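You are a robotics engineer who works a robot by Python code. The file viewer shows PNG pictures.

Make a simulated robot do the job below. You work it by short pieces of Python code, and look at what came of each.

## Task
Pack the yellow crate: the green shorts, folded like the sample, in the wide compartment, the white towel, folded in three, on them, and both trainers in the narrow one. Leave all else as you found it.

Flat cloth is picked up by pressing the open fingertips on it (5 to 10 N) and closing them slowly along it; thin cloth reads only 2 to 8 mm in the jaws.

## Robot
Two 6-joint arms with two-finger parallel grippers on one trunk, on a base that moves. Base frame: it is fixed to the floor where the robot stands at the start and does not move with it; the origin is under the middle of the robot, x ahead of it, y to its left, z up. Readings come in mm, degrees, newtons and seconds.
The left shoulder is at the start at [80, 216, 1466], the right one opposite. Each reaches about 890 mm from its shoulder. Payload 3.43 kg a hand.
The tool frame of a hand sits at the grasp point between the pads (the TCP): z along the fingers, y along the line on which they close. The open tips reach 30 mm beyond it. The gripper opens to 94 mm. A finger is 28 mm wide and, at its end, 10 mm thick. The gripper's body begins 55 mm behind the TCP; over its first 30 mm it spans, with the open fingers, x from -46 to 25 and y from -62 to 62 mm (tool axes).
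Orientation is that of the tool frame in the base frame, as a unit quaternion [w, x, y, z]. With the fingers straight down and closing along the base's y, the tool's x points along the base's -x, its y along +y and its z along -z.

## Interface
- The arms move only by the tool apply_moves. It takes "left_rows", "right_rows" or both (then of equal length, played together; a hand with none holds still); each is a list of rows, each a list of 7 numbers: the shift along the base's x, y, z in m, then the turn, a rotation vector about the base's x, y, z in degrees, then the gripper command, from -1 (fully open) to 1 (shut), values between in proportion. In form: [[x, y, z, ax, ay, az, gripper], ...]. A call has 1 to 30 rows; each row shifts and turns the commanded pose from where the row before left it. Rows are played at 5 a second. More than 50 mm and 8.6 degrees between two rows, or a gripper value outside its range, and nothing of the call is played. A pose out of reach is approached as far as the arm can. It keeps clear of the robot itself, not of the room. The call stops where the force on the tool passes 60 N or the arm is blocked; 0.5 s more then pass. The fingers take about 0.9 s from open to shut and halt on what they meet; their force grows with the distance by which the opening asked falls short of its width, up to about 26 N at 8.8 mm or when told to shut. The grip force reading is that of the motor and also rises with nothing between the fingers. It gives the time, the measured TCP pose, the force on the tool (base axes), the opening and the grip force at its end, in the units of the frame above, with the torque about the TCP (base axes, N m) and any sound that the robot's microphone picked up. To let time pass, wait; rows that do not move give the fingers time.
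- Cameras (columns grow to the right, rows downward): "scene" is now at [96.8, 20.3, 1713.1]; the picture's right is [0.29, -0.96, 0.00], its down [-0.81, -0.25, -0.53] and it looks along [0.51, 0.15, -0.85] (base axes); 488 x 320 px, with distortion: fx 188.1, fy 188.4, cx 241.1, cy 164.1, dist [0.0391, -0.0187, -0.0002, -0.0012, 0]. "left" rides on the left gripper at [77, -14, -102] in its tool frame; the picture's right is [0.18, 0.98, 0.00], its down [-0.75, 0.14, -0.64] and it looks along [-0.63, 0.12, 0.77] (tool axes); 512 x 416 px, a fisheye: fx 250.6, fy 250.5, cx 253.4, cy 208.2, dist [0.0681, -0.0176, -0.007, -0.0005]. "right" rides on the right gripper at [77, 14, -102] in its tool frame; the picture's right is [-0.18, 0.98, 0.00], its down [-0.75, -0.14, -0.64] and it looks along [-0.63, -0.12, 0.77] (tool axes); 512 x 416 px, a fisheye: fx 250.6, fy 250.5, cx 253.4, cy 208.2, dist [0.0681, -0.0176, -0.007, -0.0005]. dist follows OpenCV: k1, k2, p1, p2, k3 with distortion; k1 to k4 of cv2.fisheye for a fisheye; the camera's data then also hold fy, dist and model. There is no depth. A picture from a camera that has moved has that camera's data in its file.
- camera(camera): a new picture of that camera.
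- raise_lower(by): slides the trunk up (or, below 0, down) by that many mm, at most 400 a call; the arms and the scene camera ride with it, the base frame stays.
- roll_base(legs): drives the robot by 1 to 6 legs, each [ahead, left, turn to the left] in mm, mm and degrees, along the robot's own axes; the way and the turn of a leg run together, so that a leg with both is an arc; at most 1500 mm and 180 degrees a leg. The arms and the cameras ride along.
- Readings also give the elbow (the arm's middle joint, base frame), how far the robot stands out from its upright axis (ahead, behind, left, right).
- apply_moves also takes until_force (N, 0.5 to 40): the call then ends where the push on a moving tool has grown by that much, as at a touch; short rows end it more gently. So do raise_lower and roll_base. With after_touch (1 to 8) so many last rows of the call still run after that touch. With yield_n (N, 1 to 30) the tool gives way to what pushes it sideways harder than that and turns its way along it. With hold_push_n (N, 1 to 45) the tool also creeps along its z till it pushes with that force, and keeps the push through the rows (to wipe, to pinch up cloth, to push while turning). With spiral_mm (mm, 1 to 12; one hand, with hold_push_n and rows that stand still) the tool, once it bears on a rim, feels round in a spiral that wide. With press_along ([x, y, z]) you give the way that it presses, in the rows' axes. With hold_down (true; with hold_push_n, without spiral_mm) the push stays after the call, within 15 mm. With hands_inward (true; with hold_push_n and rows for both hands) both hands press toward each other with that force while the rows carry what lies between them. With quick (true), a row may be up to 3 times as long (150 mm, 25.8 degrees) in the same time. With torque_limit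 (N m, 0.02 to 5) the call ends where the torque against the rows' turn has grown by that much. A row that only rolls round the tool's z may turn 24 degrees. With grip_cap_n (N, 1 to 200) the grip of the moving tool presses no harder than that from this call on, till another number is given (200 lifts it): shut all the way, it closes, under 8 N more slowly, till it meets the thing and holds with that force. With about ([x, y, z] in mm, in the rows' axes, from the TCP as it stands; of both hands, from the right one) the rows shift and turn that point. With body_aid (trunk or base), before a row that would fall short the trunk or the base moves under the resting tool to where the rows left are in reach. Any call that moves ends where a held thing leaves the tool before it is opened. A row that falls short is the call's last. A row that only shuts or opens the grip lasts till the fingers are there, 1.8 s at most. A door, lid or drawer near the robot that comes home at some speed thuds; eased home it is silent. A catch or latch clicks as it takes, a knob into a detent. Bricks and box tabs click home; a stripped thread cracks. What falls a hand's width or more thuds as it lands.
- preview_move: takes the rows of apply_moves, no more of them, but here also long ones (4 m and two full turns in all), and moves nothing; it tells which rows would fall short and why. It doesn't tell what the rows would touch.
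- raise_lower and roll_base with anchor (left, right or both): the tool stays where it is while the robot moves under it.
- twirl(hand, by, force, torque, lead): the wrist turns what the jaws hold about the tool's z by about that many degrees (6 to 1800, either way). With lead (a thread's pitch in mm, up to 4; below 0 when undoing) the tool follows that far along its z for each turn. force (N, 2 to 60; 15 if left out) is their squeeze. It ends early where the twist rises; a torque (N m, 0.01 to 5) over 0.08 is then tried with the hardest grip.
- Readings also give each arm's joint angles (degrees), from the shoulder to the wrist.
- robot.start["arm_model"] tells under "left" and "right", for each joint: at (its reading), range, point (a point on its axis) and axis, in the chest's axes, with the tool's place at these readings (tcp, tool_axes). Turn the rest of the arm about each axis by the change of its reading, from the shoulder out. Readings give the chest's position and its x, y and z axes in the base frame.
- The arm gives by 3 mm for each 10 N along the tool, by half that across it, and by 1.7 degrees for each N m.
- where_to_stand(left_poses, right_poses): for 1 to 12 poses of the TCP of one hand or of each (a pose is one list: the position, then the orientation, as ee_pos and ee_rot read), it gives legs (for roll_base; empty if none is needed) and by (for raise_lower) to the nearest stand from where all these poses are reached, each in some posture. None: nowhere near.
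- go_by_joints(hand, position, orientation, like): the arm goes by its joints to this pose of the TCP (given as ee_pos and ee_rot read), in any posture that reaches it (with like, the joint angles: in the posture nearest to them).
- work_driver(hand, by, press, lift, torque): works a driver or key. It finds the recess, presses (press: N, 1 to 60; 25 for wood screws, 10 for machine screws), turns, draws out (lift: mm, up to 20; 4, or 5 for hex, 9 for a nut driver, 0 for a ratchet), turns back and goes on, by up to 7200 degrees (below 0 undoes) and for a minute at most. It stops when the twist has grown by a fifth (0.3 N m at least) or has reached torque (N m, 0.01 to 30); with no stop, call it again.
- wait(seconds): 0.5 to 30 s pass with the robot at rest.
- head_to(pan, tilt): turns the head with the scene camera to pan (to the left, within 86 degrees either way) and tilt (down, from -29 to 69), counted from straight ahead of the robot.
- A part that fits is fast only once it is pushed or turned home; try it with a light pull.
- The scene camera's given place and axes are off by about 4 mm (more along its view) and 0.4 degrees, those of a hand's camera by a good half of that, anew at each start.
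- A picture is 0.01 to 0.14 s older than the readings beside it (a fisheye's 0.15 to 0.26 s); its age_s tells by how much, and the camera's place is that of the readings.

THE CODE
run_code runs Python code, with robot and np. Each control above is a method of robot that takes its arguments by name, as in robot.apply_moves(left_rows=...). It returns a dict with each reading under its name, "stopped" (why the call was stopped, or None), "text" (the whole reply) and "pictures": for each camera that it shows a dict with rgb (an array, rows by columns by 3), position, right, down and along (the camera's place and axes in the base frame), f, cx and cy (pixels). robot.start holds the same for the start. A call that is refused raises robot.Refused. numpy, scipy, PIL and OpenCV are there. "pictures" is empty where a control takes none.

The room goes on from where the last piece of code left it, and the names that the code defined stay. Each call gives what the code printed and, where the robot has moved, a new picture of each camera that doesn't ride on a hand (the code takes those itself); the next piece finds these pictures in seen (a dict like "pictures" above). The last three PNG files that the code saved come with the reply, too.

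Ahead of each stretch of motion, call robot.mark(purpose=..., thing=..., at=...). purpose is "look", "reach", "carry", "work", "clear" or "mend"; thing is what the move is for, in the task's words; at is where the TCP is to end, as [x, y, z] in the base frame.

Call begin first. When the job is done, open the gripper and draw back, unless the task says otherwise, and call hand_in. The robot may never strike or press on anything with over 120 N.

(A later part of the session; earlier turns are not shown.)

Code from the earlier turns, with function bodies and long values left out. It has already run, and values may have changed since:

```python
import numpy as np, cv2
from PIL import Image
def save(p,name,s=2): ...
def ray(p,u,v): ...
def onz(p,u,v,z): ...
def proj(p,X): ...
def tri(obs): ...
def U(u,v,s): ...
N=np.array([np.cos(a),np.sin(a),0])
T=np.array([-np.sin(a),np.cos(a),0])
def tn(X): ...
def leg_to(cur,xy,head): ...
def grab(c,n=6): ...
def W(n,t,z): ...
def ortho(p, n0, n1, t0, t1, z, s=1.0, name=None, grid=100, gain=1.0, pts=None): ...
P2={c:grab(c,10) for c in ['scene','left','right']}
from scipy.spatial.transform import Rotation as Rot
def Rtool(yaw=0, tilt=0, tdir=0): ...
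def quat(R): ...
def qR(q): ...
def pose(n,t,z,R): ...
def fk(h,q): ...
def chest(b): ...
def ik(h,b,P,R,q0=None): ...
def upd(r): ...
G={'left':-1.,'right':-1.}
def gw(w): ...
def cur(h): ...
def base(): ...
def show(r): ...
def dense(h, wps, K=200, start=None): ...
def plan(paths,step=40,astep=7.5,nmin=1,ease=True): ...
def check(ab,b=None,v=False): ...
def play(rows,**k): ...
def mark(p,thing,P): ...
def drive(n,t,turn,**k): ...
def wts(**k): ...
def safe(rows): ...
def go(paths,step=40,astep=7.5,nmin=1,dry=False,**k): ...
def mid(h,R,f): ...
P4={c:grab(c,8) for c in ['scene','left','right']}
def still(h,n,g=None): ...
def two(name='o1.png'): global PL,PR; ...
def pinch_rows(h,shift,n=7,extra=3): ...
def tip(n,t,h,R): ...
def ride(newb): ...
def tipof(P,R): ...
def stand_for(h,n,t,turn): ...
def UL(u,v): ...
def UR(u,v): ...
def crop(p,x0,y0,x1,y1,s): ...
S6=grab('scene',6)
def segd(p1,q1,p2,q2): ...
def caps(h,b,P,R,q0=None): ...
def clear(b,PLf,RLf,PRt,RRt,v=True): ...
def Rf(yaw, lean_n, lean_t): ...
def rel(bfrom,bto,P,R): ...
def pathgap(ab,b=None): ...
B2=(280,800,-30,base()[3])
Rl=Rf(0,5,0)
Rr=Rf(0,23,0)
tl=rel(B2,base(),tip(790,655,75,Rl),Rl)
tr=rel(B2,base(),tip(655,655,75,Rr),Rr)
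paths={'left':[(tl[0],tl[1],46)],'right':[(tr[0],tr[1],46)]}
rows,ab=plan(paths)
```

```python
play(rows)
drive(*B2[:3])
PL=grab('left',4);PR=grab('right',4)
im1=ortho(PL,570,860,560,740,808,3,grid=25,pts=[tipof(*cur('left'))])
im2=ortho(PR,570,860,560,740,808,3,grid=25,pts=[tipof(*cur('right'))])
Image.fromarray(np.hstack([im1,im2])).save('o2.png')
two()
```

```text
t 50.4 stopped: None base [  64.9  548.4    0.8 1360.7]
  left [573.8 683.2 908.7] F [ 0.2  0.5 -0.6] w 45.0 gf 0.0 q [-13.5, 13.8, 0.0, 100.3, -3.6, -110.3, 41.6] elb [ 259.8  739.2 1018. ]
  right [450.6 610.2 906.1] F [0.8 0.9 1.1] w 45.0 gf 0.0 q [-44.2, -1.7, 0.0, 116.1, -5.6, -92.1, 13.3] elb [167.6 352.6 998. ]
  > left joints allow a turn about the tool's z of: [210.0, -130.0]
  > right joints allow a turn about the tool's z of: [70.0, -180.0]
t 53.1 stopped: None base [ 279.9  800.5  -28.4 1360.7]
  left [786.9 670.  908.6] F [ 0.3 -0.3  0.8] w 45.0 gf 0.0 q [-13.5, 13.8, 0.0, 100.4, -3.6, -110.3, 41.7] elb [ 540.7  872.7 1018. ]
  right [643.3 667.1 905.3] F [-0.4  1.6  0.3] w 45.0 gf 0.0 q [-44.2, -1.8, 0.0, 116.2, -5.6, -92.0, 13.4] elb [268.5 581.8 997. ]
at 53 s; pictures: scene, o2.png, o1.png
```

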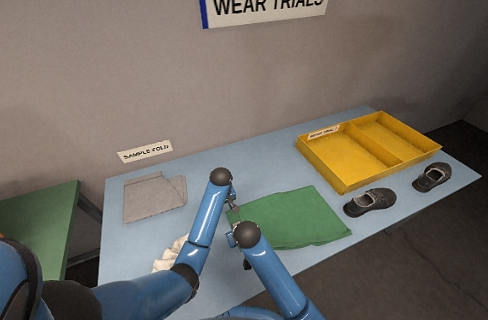

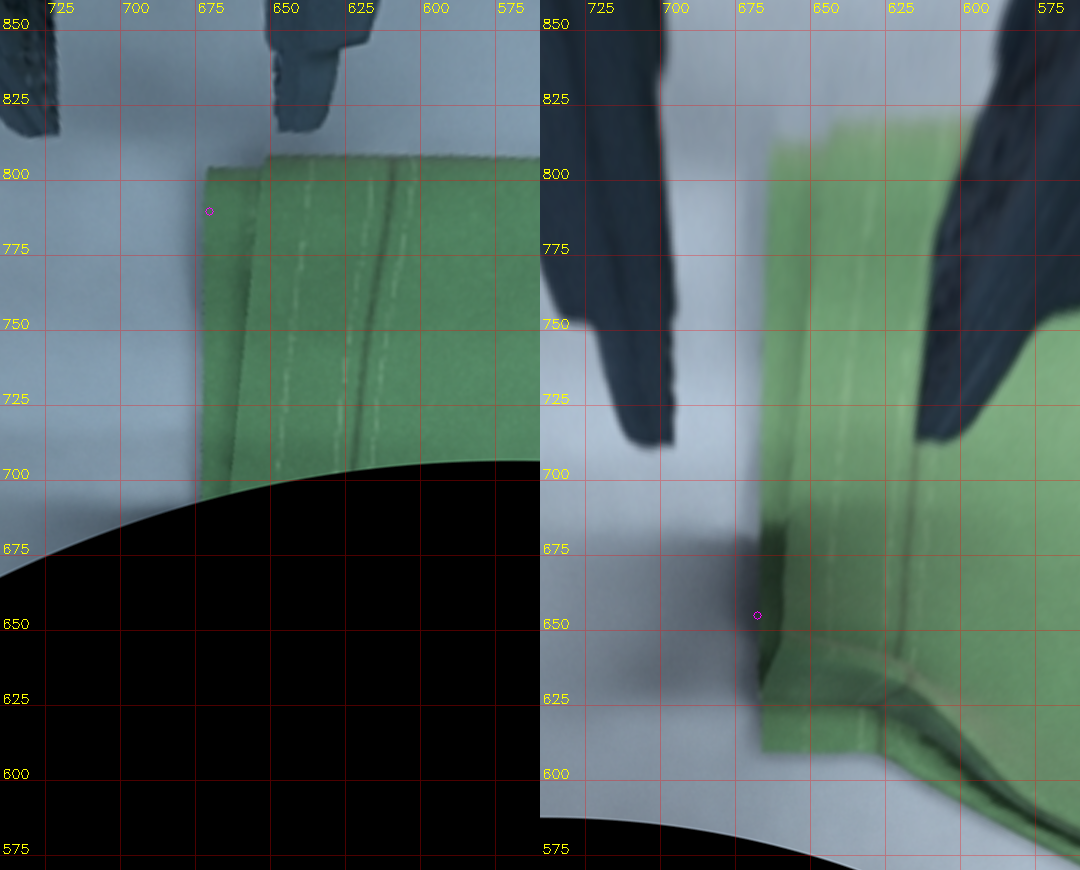

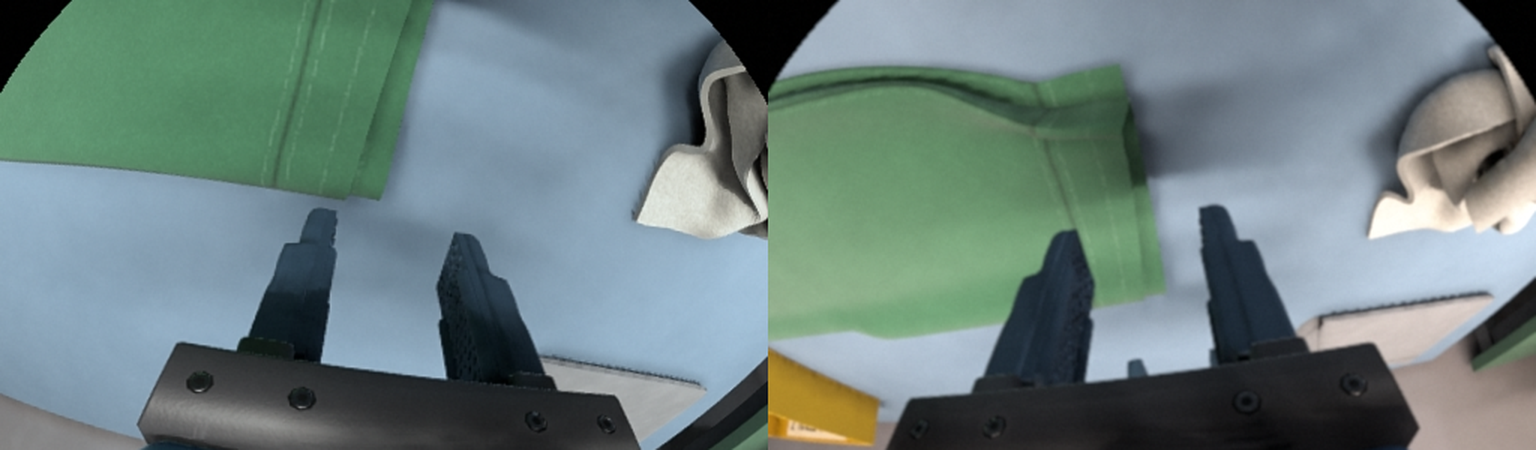

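```python
Rl=Rf(0,2,0);Rr=Rf(0,22,0)
clear(base(),tip(789,647,3,Rl),Rl,tip(658,646,5,Rr),Rr)
mark("reach","the green shorts",tip(789,647,3,Rl))
go({'left':[(tip(789,650,35,Rl),Rl,54),(tip(789,648,8,Rl),Rl,54)],'right':[(tip(658,648,37,Rr),Rr,54),(tip(657,645,10,Rr),Rr,54)]},step=25)
r=play({'left_rows':still('left',7),'right_rows':still('right',7)},hold_push_n=7,press_along=[0,0,-1])
two()
```

```text
gap [28.  4.  3.] L [-15.  15.  85.  -1. -99.  43.] 0 [ 547.  864. 1020.] R [-41.  -4. 106.  -5. -80.  13.] 0 [259. 576. 997.]
left 4 rows maxerr 0.0 qmin [ -14.4   14.    86.4   -2.9 -108.7   42. ] qmax [-13.8  15.   97.8  -1.4 -99.8  42.6] min elbow z 1018
right 4 rows maxerr 0.0 qmin [-43.4  -4.  106.8  -5.3 -90.5  12.4] qmax [-41.   -2.3 114.8  -4.7 -81.3  13.1] min elbow z 997
t 54.4 stopped: None base [ 279.7  800.4  -28.4 1360.7]
  left [786.  647.2 842.4] F [0.8 0.3 2.3] w 54.0 gf 0.1 q [-14.6, 15.3, 0.0, 86.1, -1.4, -99.8, 42.6] elb [ 545.1  864.5 1021. ]
  right [643.6 644.3 841.3] F [1.  0.1 3.1] w 54.0 gf 0.1 q [-40.6, -4.1, 0.0, 106.9, -4.7, -81.0, 11.8] elb [255.4 577.2 997. ]
  > left joints allow a turn about the tool's z of: [210.0, -130.0]
  > right joints allow a turn about the tool's z of: [160.0, -180.0]
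t 56.1 stopped: None base [ 279.7  800.4  -28.4 1360.8]
  left [785.8 647.2 836.8] F [-0.3  0.2  5.1] w 54.0 gf 0.1 q [-14.6, 15.2, 0.0, 85.1, -1.3, -98.7, 42.6] elb [ 545.1  864.5 1021. ]
  right [643.8 644.7 837.3] F [ 0.2 -0.1  7. ] w 54.0 gf 0.1 q [-40.7, -4.1, 0.0, 106.1, -4.9, -80.2, 12.0] elb [255.4 577.2 997. ]
  > left_mean force: [0.4, 0.36, 3.81]
  > right_mean force: [0.17, 0.05, 4.31]
  > left joints allow a turn about the tool's z of: [210.0, -130.0]
  > right joints allow a turn about the tool's z of: [160.0, -180.0]
at 56 s; pictures: scene, o1.png
```

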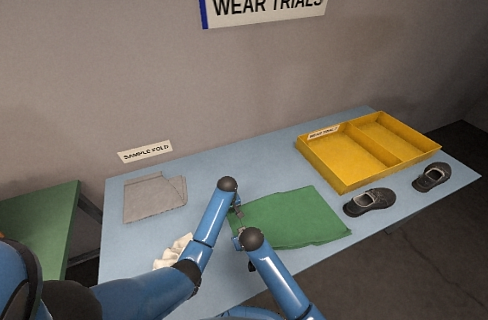

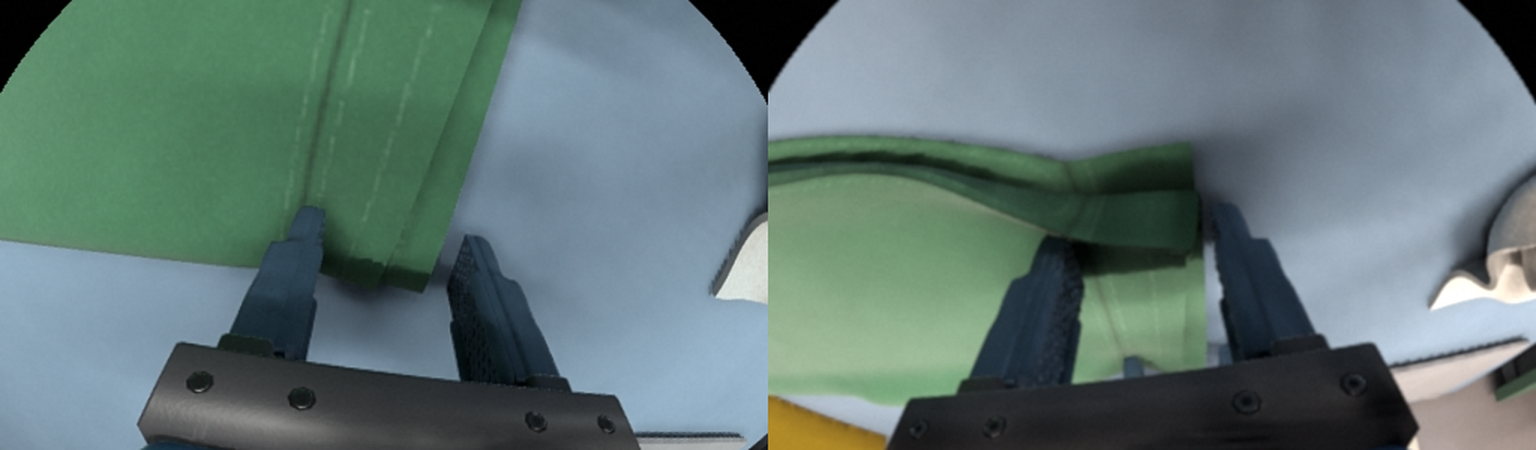

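```python
mark("work","the green shorts",W(786,628,836))
pre=lambda h:[[0,0,0,*(N*-2.0),G[h]]]*2+still(h,2)
r=play({h+'_rows':pre(h)+pinch_rows(h,-T*18,9,4) for h in ('left','right')},hold_push_n=8,press_along=[0,0,-1])
two()
```

```text
t 59.7 stopped: None base [ 279.7  800.4  -28.4 1360.7]
  left [785.6 630.2 838.3] F [-0.7  1.   8.5] w 6.9 gf 20.2 q [-14.7, 15.8, 0.0, 84.4, 1.9, -96.2, 43.4] elb [ 547.8  862.9 1022. ]
  right [644.5 627.8 838.1] F [2.3 3.9 8.4] w 8.4 gf 25.0 q [-39.7, -4.2, 0.0, 106.2, -7.8, -80.6, 10.4] elb [254.7 576.4 997. ]
  > left_mean force: [-1.49, 0.34, 10.06]
  > right_mean force: [-1.58, 4.23, 9.11]
  > left joints allow a turn about the tool's z of: [210.0, -120.0]
  > right joints allow a turn about the tool's z of: [160.0, -180.0]
at 60 s; pictures: scene, o1.png
```

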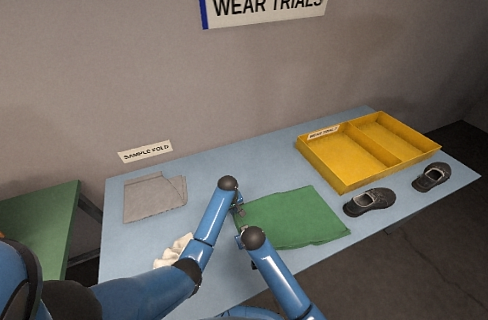

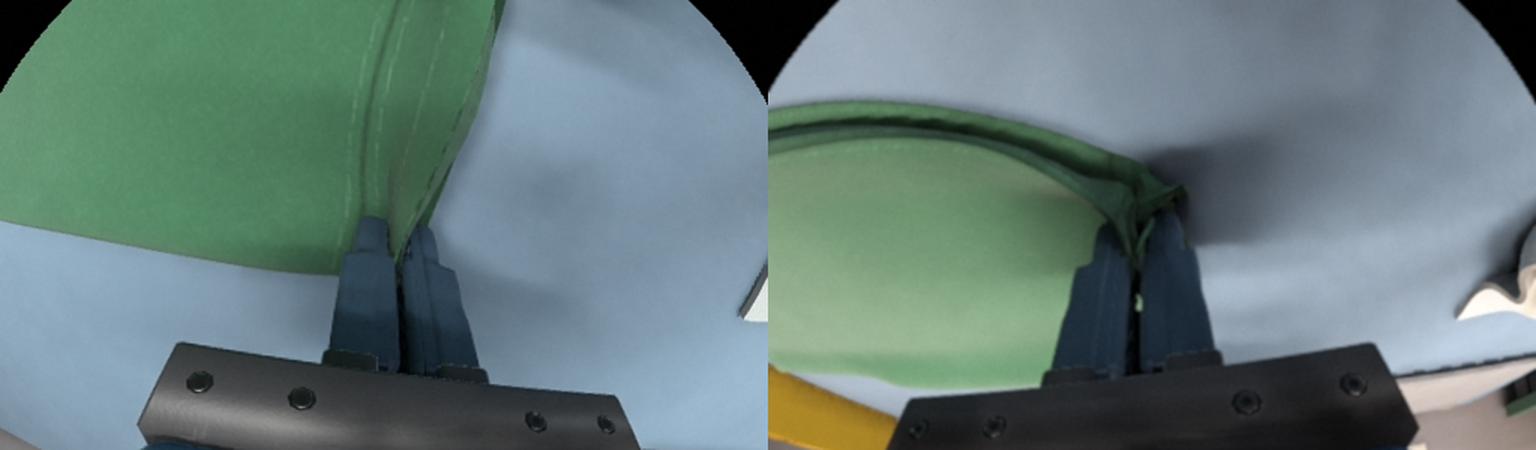

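```python
Rl=Rf(0,6,0);Rr=Rf(0,25,0)
mark("work","the green shorts",tip(787,660,70,Rl))
go({'left':[(tip(787,640,35,Rl),Rl),(tip(787,660,70,Rl),Rl)],'right':[(tip(656,638,37,Rr),Rr),(tip(656,658,70,Rr),Rr)]},step=20)
two()
save(grab('scene',3),'scene.png',3)
```

```text
left 5 rows maxerr 0.0 qmin [ -16.6   13.3   87.8   -4.3 -108.6   41.7] qmax [-14.9  14.7  99.7  -0.1 -98.3  44.1] min elbow z 1017
right 5 rows maxerr 0.0 qmin [-43.8  -5.5 108.7  -7.1 -88.6  11. ] qmax [-40.2  -3.7 116.5  -5.3 -81.3  14.2] min elbow z 997
t 61.2 stopped: None base [ 279.7  800.4  -28.4 1360.7]
  left [784.2 658.7 899.6] F [-0.3 -0.9  0.9] w 6.3 gf 18.9 q [-15.1, 13.8, 0.0, 98.4, -4.7, -107.7, 41.9] elb [ 537.7  870.1 1018. ]
  right [643.  656.7 897.9] F [3.  0.1 0.8] w 7.5 gf 23.0 q [-43.2, -3.3, 0.0, 115.8, -6.4, -88.6, 13.6] elb [260.5 578.9 997. ]
  > left joints allow a turn about the tool's z of: [210.0, -130.0]
  > right joints allow a turn about the tool's z of: [70.0, -180.0]
at 61 s; pictures: scene, o1.png, scene.png
```

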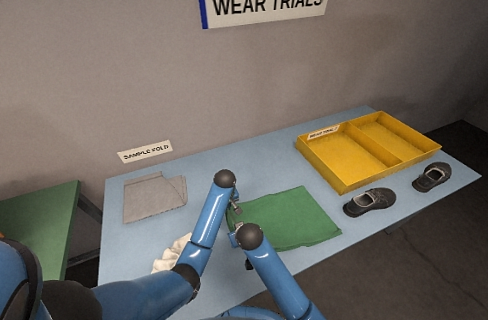

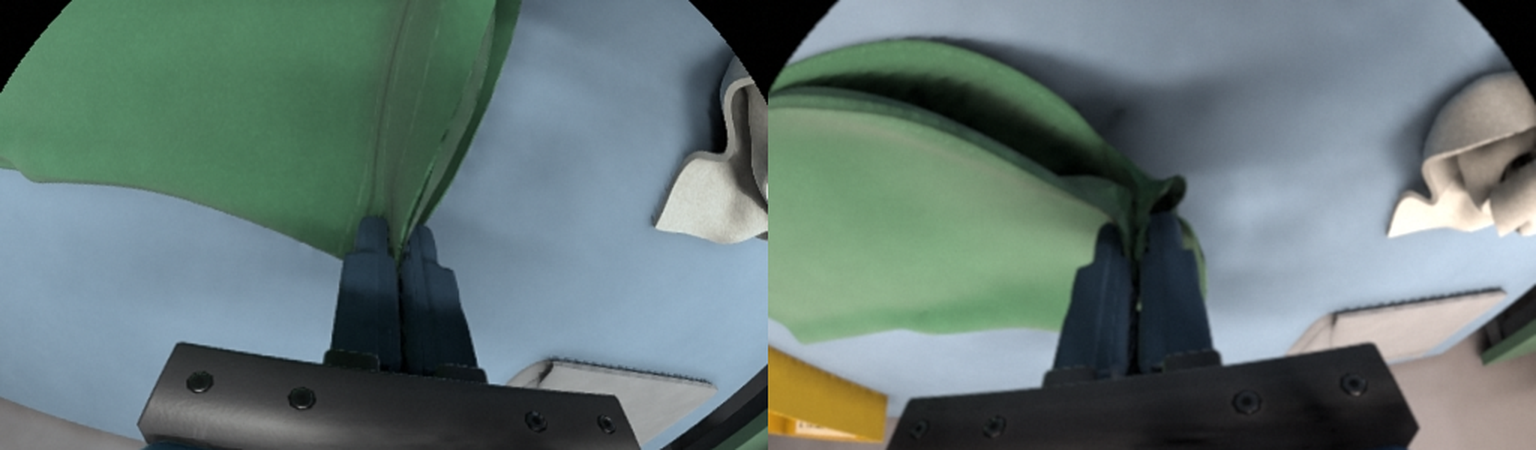

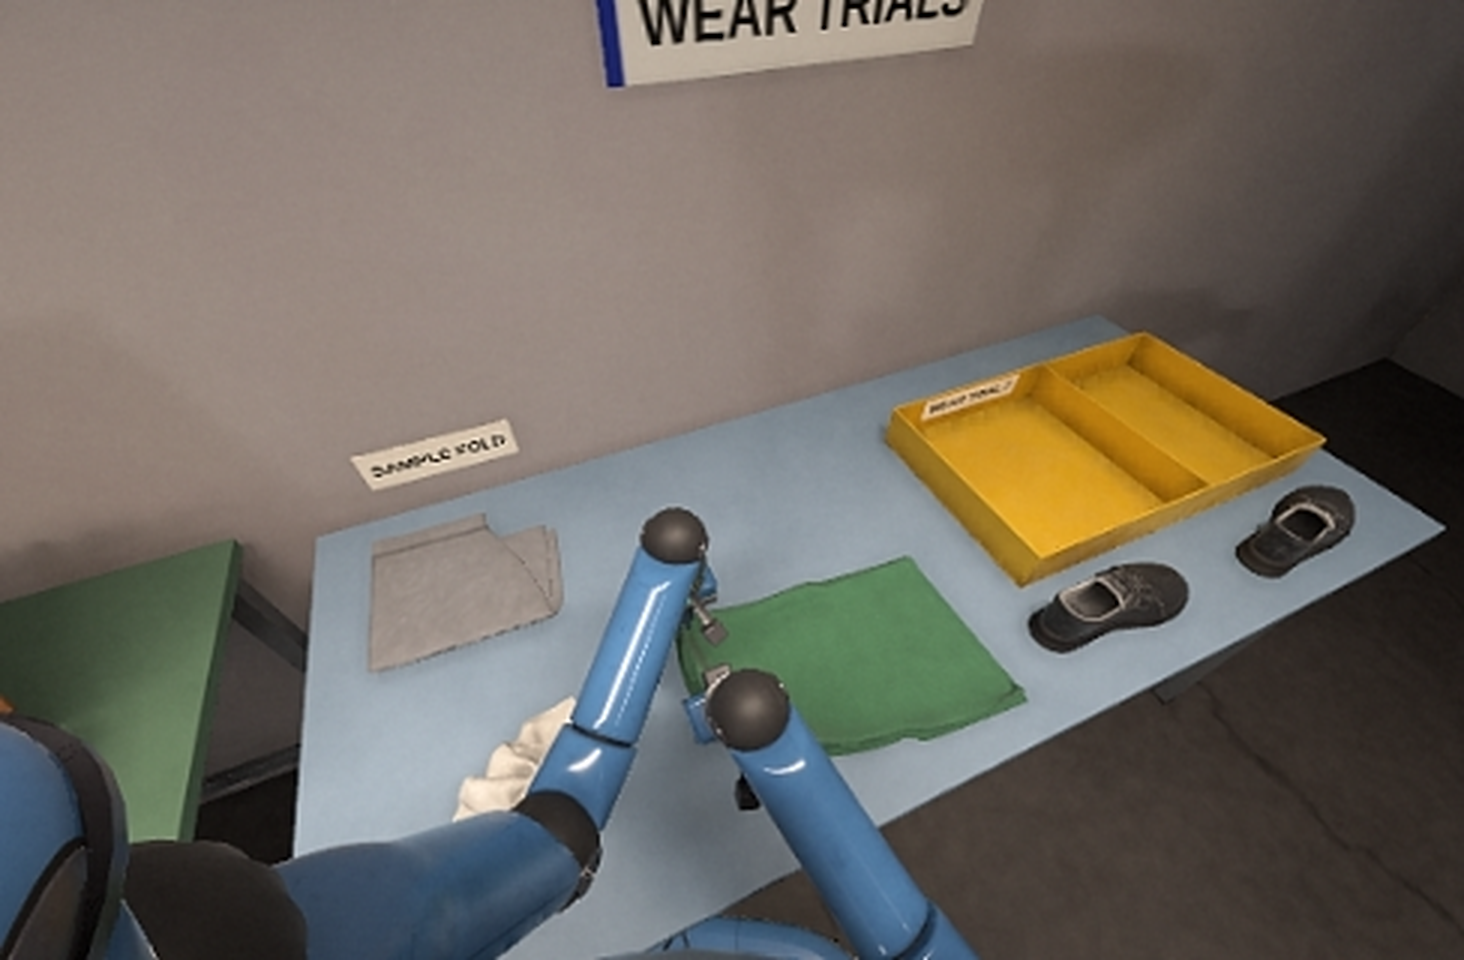

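```python
S7=grab('scene',6)
print(tn(onz(S7,*U(908,557,3),807)),tn(onz(S7,*U(1026,700,3),805)),tn(onz(PR,*UR(803,343),807)))
print('crate nl top',tn(onz(S7,*U(1040,558,3),893)),'bottom',tn(onz(S7,*U(1023,587,3),802)))
ortho(S7,430,1100,-700,760,806,1.0,'o2.png',grid=50)
b=base()
for hh,ll,lr in ((150,20,36),(165,25,40)):
  Rl=Rf(0,ll,5);Rr=Rf(0,lr,5)
  clear(b,tip(787,585,hh,Rl),Rl,tip(656,585,hh,Rr),Rr)
```

```text
[785.4 229.3 807. ] [509.1 222.5 805. ] [794.9 190.5 807. ]
crate nl top [660.3  97.7 893. ] bottom [661.   85.4 802. ]
   gap [9. 4. 3.] L [ -28.   22.   99.  -21. -113.   46.] 0 [ 547.  809. 1040.] R [-27.  -8. 132.   5. -88.   2.] 0 [233. 573. 997.]
   gap [6. 4. 3.] L [ -30.   21.  102.  -26. -112.   45.] 0 [ 539.  810. 1037.] R [-28. -10. 134.   4. -85.   2.] 0 [223. 573. 997.]
at 61 s; pictures: o2.png
```

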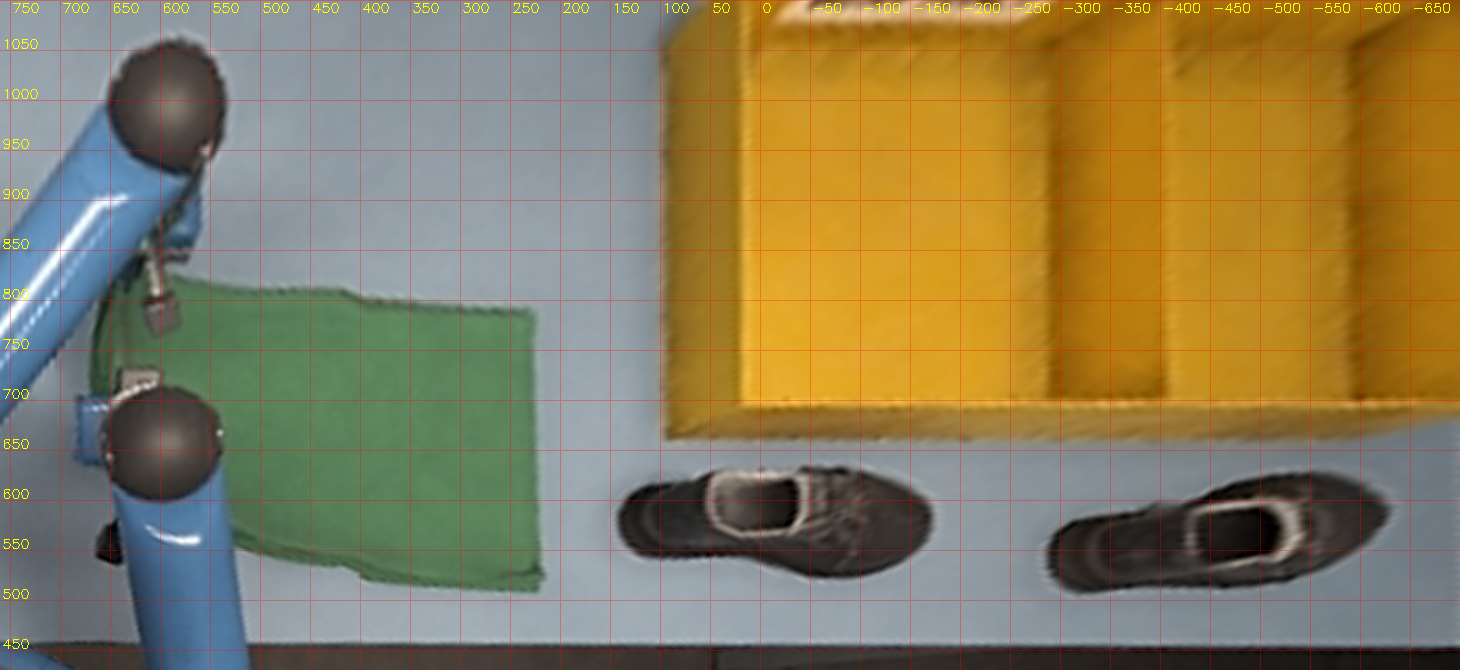

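```python
Rl=Rf(0,18,5);Rr=Rf(0,37,5)
mark("work","the green shorts",tip(787,325,145,Rl))
go({'left':[(tip(787,630,115,mid('left',Rl,.6)),mid('left',Rl,.6)),(tip(787,578,143,Rl),Rl)],'right':[(tip(655,630,115,mid('right',Rr,.6)),mid('right',Rr,.6)),(tip(654,578,143,Rr),Rr)]},step=28)
b=base(); drive(b[0],b[1]-255,b[2])
two()
S7=grab('scene',4); ortho(S7,430,1000,0,760,806,1.4,'o2.png',grid=50)
```

```text
left 6 rows maxerr 0.0 qmin [ -27.9   13.9   96.2  -19.1 -112.9   42.4] qmax [ -16.5   23.5  102.    -6.6 -109.3   47.1] min elbow z 1018
right 6 rows maxerr 0.0 qmin [-42.8  -9.6 118.7  -6.  -88.6   0.6] qmax [-26.   -4.4 131.3   5.5 -84.8  13.4] min elbow z 997
t 62.8 stopped: None base [ 279.7  800.4  -28.4 1360.7]
  left [777.3 575.2 973.9] F [-2.4 -0.4 -0.1] w 6.3 gf 19.1 q [-27.8, 24.1, 0.0, 95.2, -19.1, -112.3, 47.2] elb [ 550.4  803.2 1045. ]
  right [636.2 575.3 968.8] F [3.6 2.3 0.5] w 7.5 gf 23.0 q [-25.4, -9.2, 0.0, 130.8, 6.0, -84.6, 0.0] elb [222.7 575.4 997. ]
  > left joints allow a turn about the tool's z of: [220.0, -120.0]
  > right joints allow a turn about the tool's z of: [90.0, -170.0]
t 65.3 stopped: None base [ 275.2  542.3  -28.1 1360.7]
  left [774.9 317.1 973.7] F [-1.4 -1.2  0.8] w 6.3 gf 18.2 q [-27.8, 24.1, 0.0, 95.4, -19.0, -112.3, 47.2] elb [ 546.6  545.3 1045. ]
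  right [633.8 316.7 968.5] F [4.3 2.1 0.9] w 7.5 gf 23.6 q [-25.5, -9.2, 0.0, 130.8, 5.9, -84.7, 0.0] elb [220.9 316.7 997. ]
at 66 s; pictures: scene, o1.png, o2.png
```

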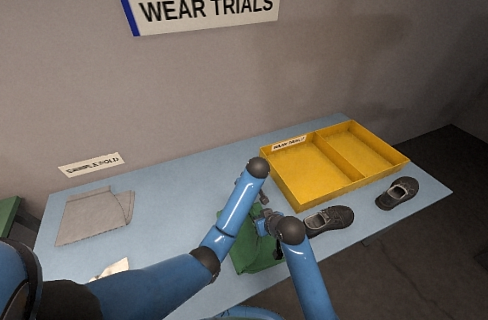

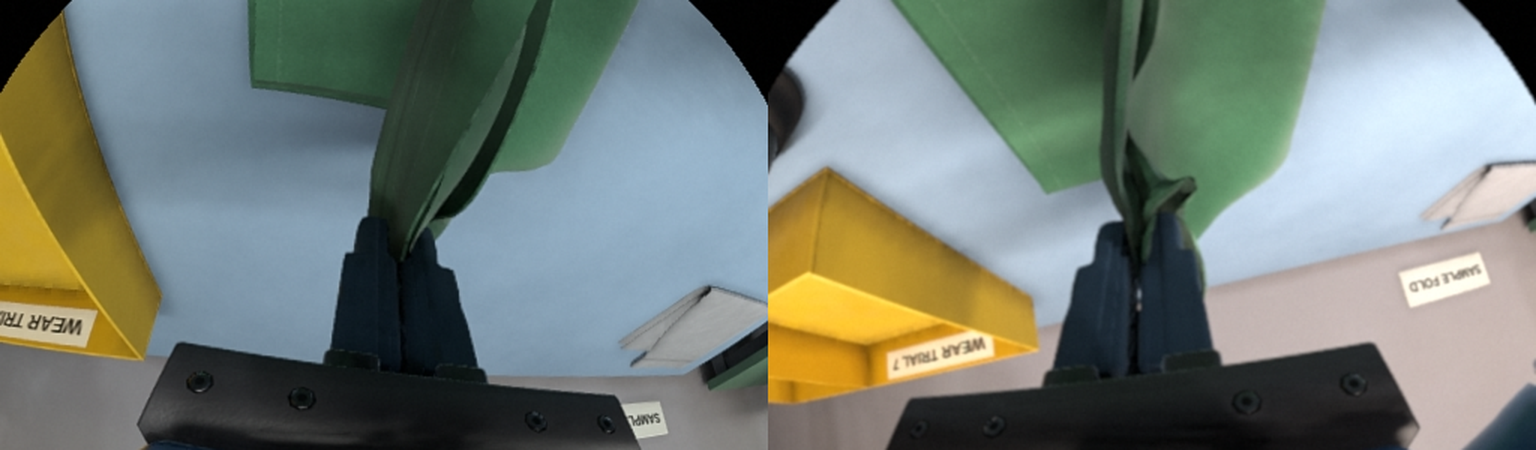

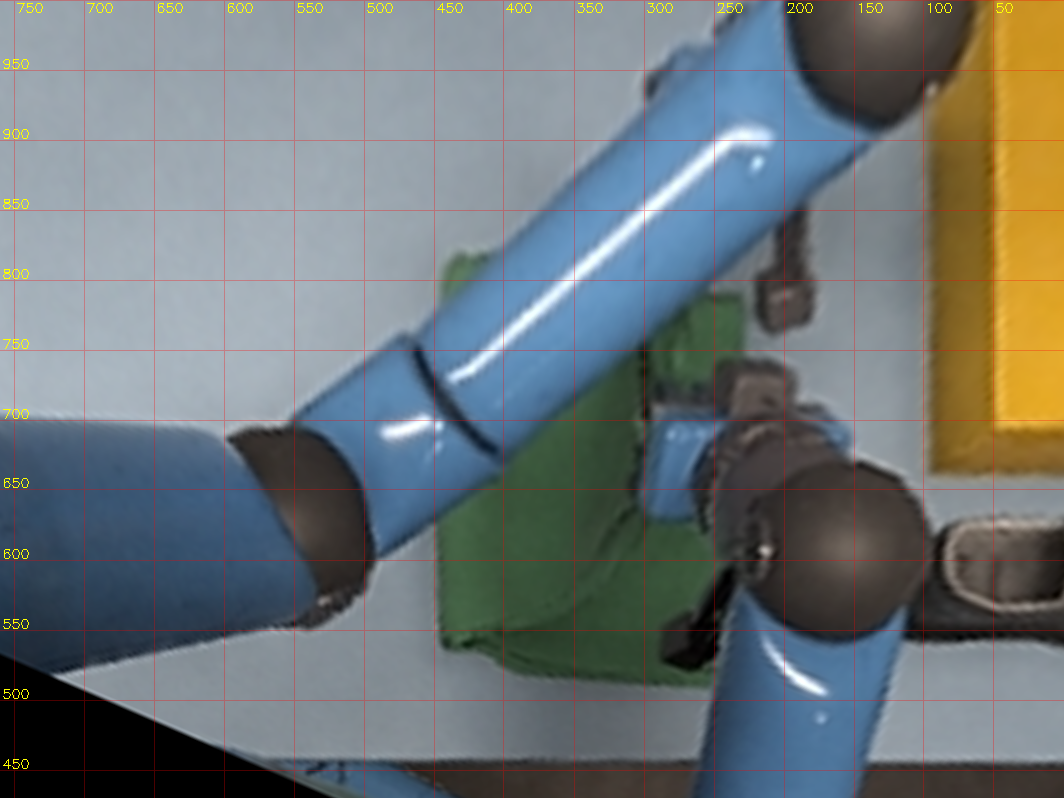

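```python
Rl=Rf(0,2,10);Rr=Rf(0,20,10)
mark("work","the green shorts",tip(789,240,24,Rl))
go({'left':[(tip(789,262,88,mid('left',Rl,.5)),mid('left',Rl,.5)),(tip(789,238,24,Rl),Rl)],'right':[(tip(657,262,90,mid('right',Rr,.5)),mid('right',Rr,.5)),(tip(658,238,27,Rr),Rr)]},step=25)
two('o2.png')
mark("clear","the green shorts",tip(789,240,24,Rl))
play({'left_rows':still('left',3,gw(36)),'right_rows':still('right',3,gw(36))})
two()
```

```text
left 7 rows maxerr 0.0 qmin [ -28.9   25.9   34.6  -18.  -111.3   48.6] qmax [-28.1  47.   91.   -7.2 -88.9  56.6] min elbow z 1051
right 7 rows maxerr 0.0 qmin [-22.4  -8.7 105.5   8.1 -89.6 -15.2] qmax [ -9.1  -0.  129.4  15.4 -85.6  -2.2] min elbow z 997
t 67.5 stopped: None base [ 275.2  542.6  -28.1 1360.8]
  left [787.8 234.1 857.2] F [0.  0.1 1.3] w 6.3 gf 18.8 q [-27.9, 47.1, 0.0, 34.6, -7.3, -88.8, 56.6] elb [ 607.2  455.  1141. ]
  right [646.9 234.9 858.9] F [ 4.1 -0.3  2.7] w 7.5 gf 23.1 q [-9.3, 0.1, 0.0, 105.5, 15.4, -89.0, -15.1] elb [276.7 304.  999. ]
  > left joints allow a turn about the tool's z of: [220.0, -110.0]
  > right joints allow a turn about the tool's z of: [180.0, -150.0]
t 73.0 stopped: None base [ 275.2  542.6  -28.1 1360.7]
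  left [788.  233.9 856.9] F [1.1 0.3 1.3] w 36.3 gf 0.0 q [-27.9, 47.0, 0.0, 34.8, -7.3, -88.9, 56.6] elb [ 607.9  455.6 1141. ]
  right [647.1 234.5 858.2] F [ 2.1 -0.   1.8] w 36.6 gf 0.1 q [-9.3, 0.1, 0.0, 105.5, 15.4, -89.0, -15.1] elb [276.7 304.  999. ]
  > left_mean force: [0.42, 0.98, 1.34]
  > right_mean force: [1.5, 1.71, 1.94]
  > left joints allow a turn about the tool's z of: [220.0, -110.0]
  > right joints allow a turn about the tool's z of: [180.0, -150.0]
at 73 s; pictures: scene, o2.png, o1.png
```

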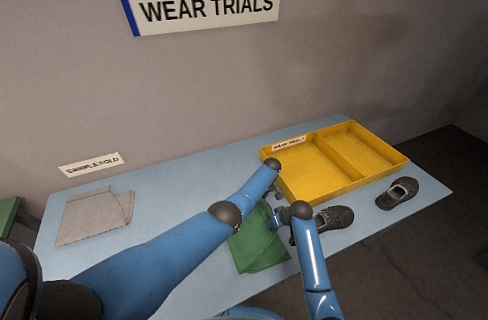

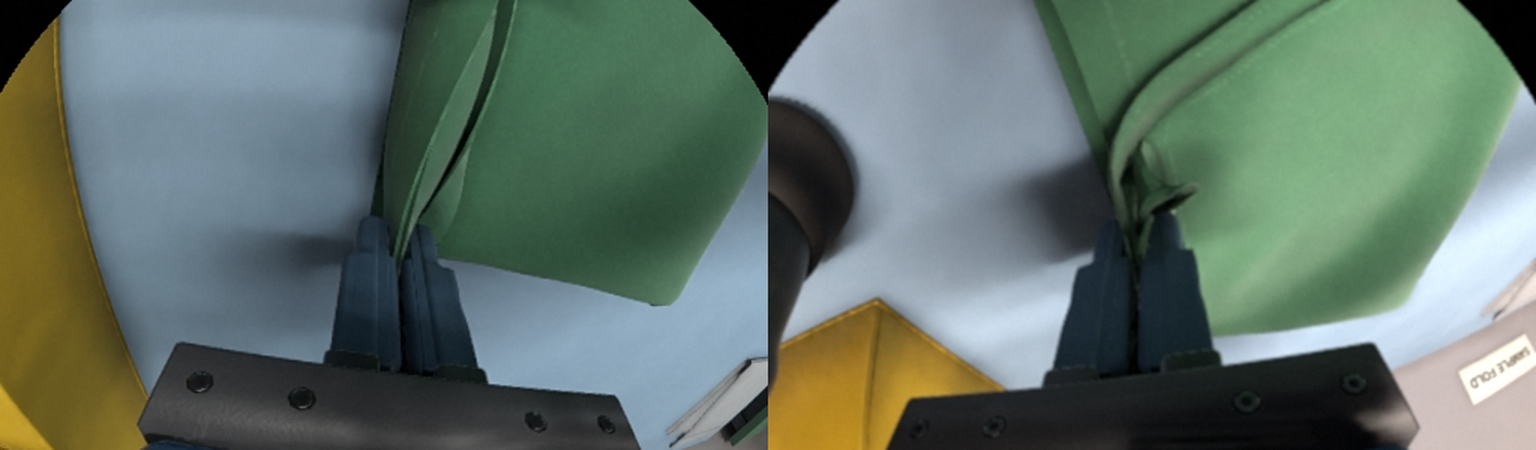

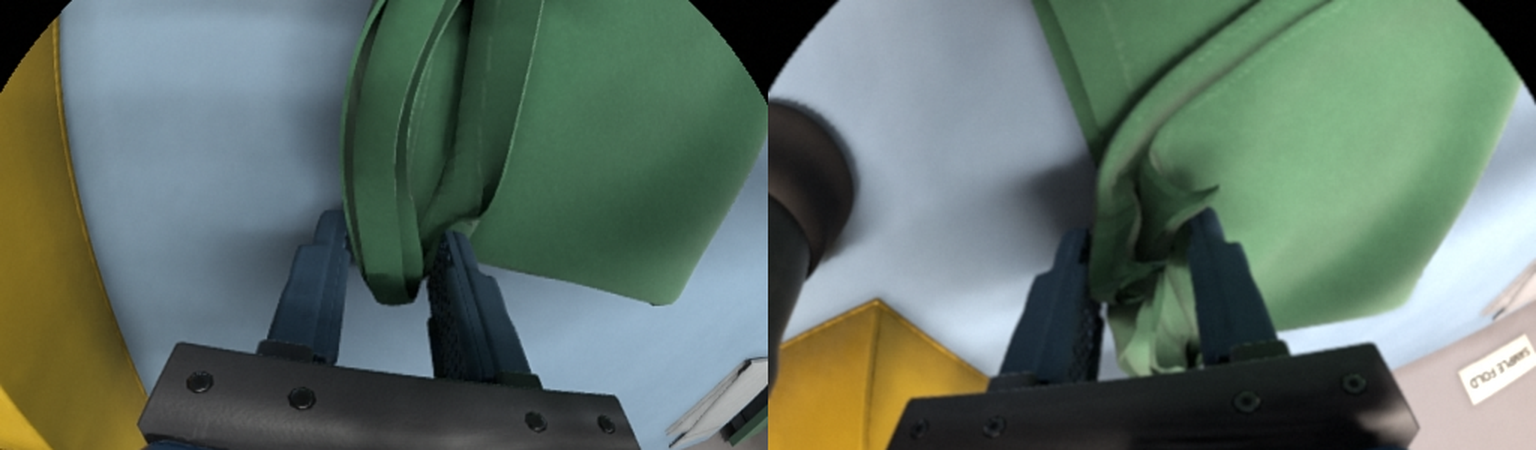

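```python
Rl=Rf(0,0,-6);Rr=Rf(0,16,-6)
Rl2=Rf(0,2,-16);Rr2=Rf(0,18,-16)
mark("clear","the green shorts",tip(785,200,85,Rl2))
go({'left':[(tip(789,222,17,Rl),Rl,36),(tip(789,180,16,Rl2),Rl2,30),(tip(785,200,85,Rl2),Rl2,40)],'right':[(tip(658,222,20,Rr),Rr,36),(tip(658,182,20,Rr2),Rr2,30),(tip(645,205,88,Rr2),Rr2,40)]},step=18,astep=6)
two()
save(grab('scene',3),'scene.png',3)
```

```text
left 10 rows maxerr 0.0 qmin [-27.3  32.3  40.9  -5.2 -89.7  52.6] qmax [-24.4  43.8  71.4   8.1 -74.9  55.6] min elbow z 1074
right 10 rows maxerr 0.0 qmin [-19.7  -1.2 104.6 -12.4 -95.6 -15.4] qmax [-10.9   0.4 117.3  11.8 -83.1 -12.5] min elbow z 998
t 75.5 stopped: None base [ 275.2  542.6  -28.1 1360.7]
  left [784.  209.  916.7] F [ 0.9  0.4 -0.3] w 39.3 gf 0.0 q [-24.2, 32.7, 0.0, 70.9, 8.1, -89.8, 53.4] elb [ 583.4  516.3 1076. ]
  right [636.3 213.3 918.1] F [ 0.3 -0.5  1.1] w 39.6 gf 0.0 q [-19.9, -0.3, 0.0, 116.7, -12.6, -96.0, -14.5] elb [275.8 311.1 998. ]
  > left joints allow a turn about the tool's z of: [220.0, -110.0]
  > right joints allow a turn about the tool's z of: [180.0, -150.0]
at 75 s; pictures: scene, o1.png, scene.png
```

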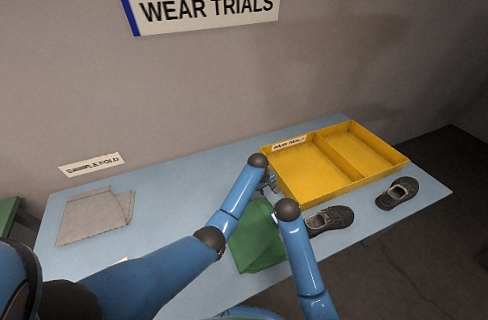

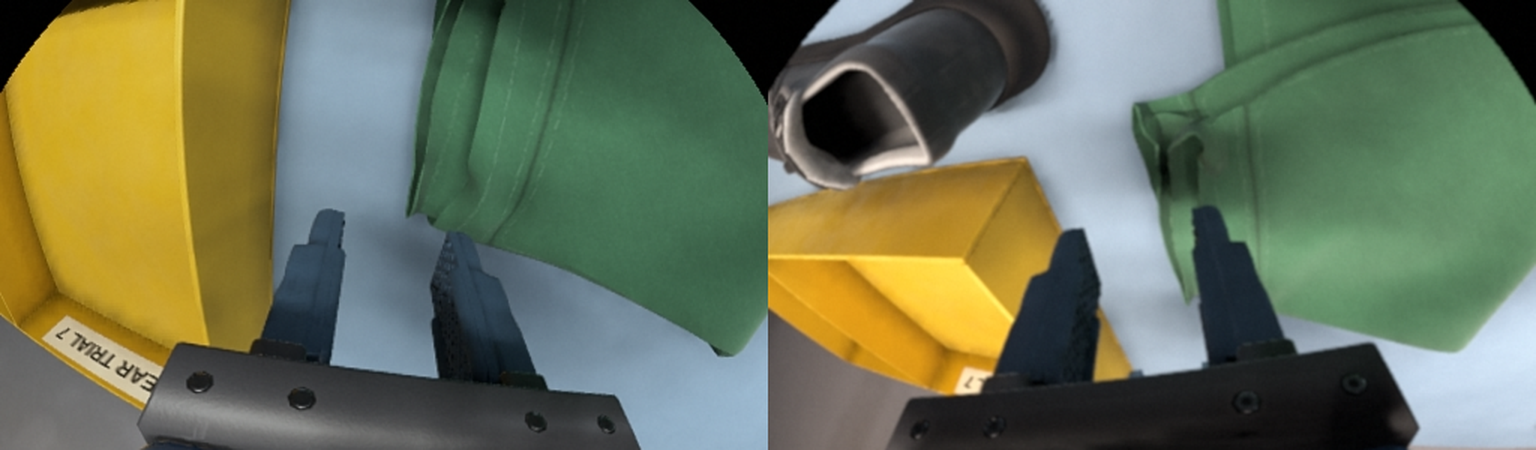

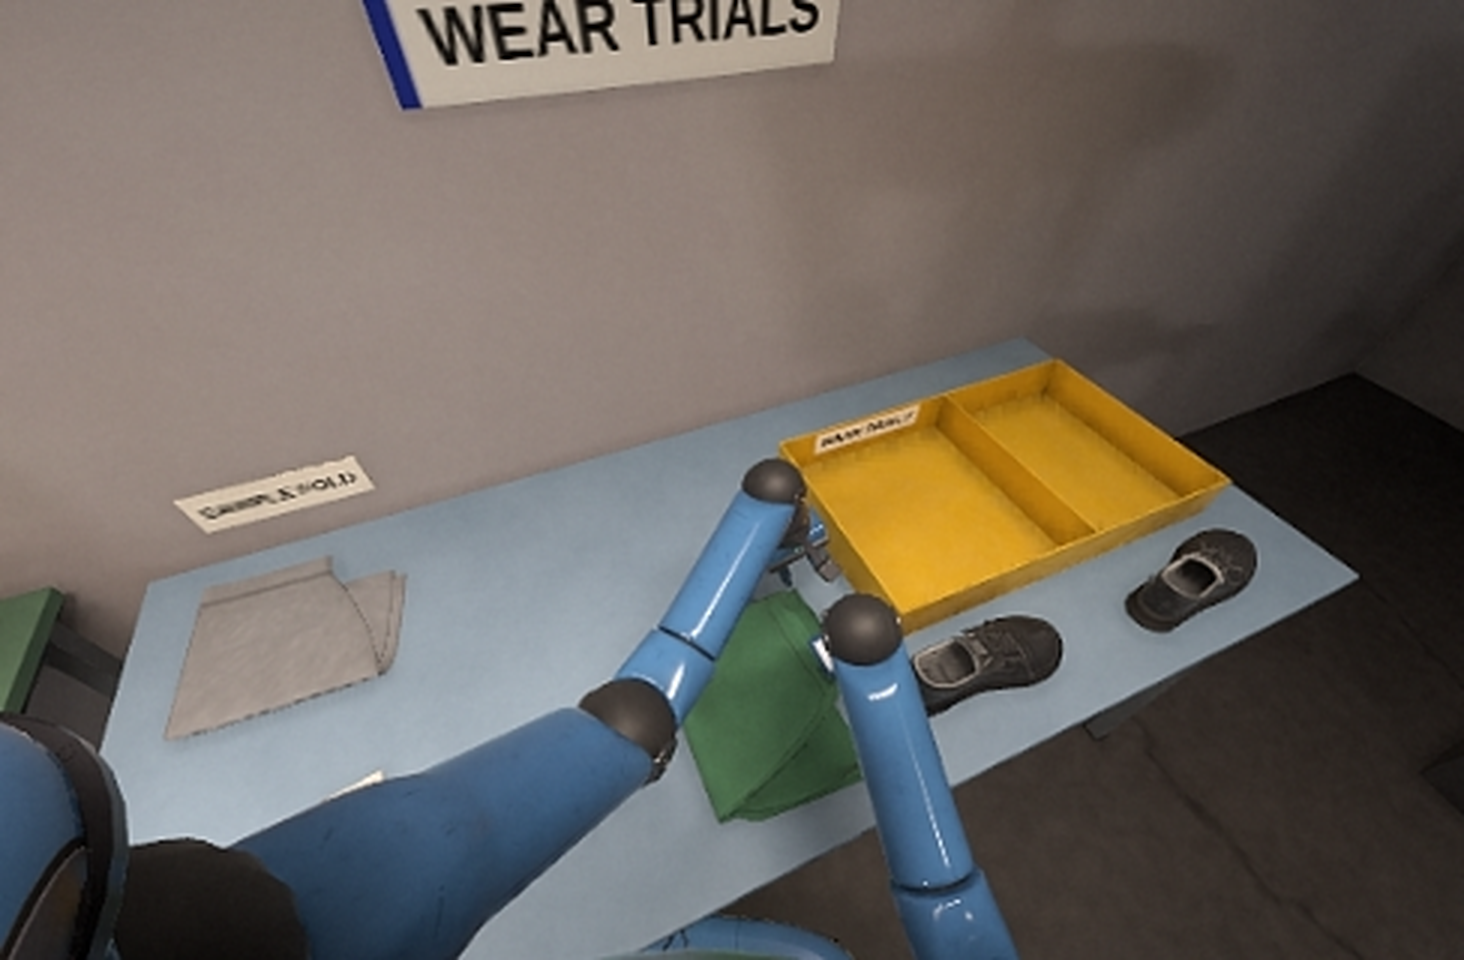

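```python
Rl=Rf(0,3,0);Rr=Rf(0,8,0)
mark("reach","the green shorts",tip(785,440,80,Rl))
go({'left':[(tip(785,440,82,Rl),Rl,60)],'right':[(tip(580,440,82,Rr),Rr,60)]})
PL=grab('left',4);PR=grab('right',4)
im1=ortho(PL,480,860,160,520,822,2,grid=50,pts=[tipof(*cur('left'))])
im2=ortho(PR,480,860,160,520,822,2,grid=50,pts=[tipof(*cur('right'))])
Image.fromarray(np.hstack([im1,im2])).save('o2.png')
two()
save(grab('scene',3),'scene.png',3)
```

```text
left 7 rows maxerr 0.0 qmin [ -23.4   12.1   75.4   -2.  -113.5   37.2] qmax [-10.   30.1 103.8   7.3 -93.   52.7] min elbow z 1014
right 7 rows maxerr 0.0 qmin [ -50.5   -2.4  118.   -12.3 -111.2  -11.6] qmax [-22.6  -0.9 120.7  -3.2 -98.1  21. ] min elbow z 997
t 77.4 stopped: None base [ 275.2  542.6  -28.1 1360.7]
  left [782.8 440.2 915.3] F [ 0.4 -1.   1.1] w 58.5 gf 0.2 q [-9.8, 12.1, 0.0, 103.9, -2.0, -113.4, 37.6] elb [ 534.3  627.1 1014. ]
  right [575.3 439.7 914.3] F [ 0.5 -1.   1.5] w 58.5 gf 0.1 q [-50.5, -0.7, 0.0, 119.3, -3.5, -111.2, 21.0] elb [271.5 328.5 998. ]
  > left joints allow a turn about the tool's z of: [210.0, -130.0]
  > right joints allow a turn about the tool's z of: [70.0, -190.0]
at 77 s; pictures: scene, o2.png, o1.png, scene.png
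```

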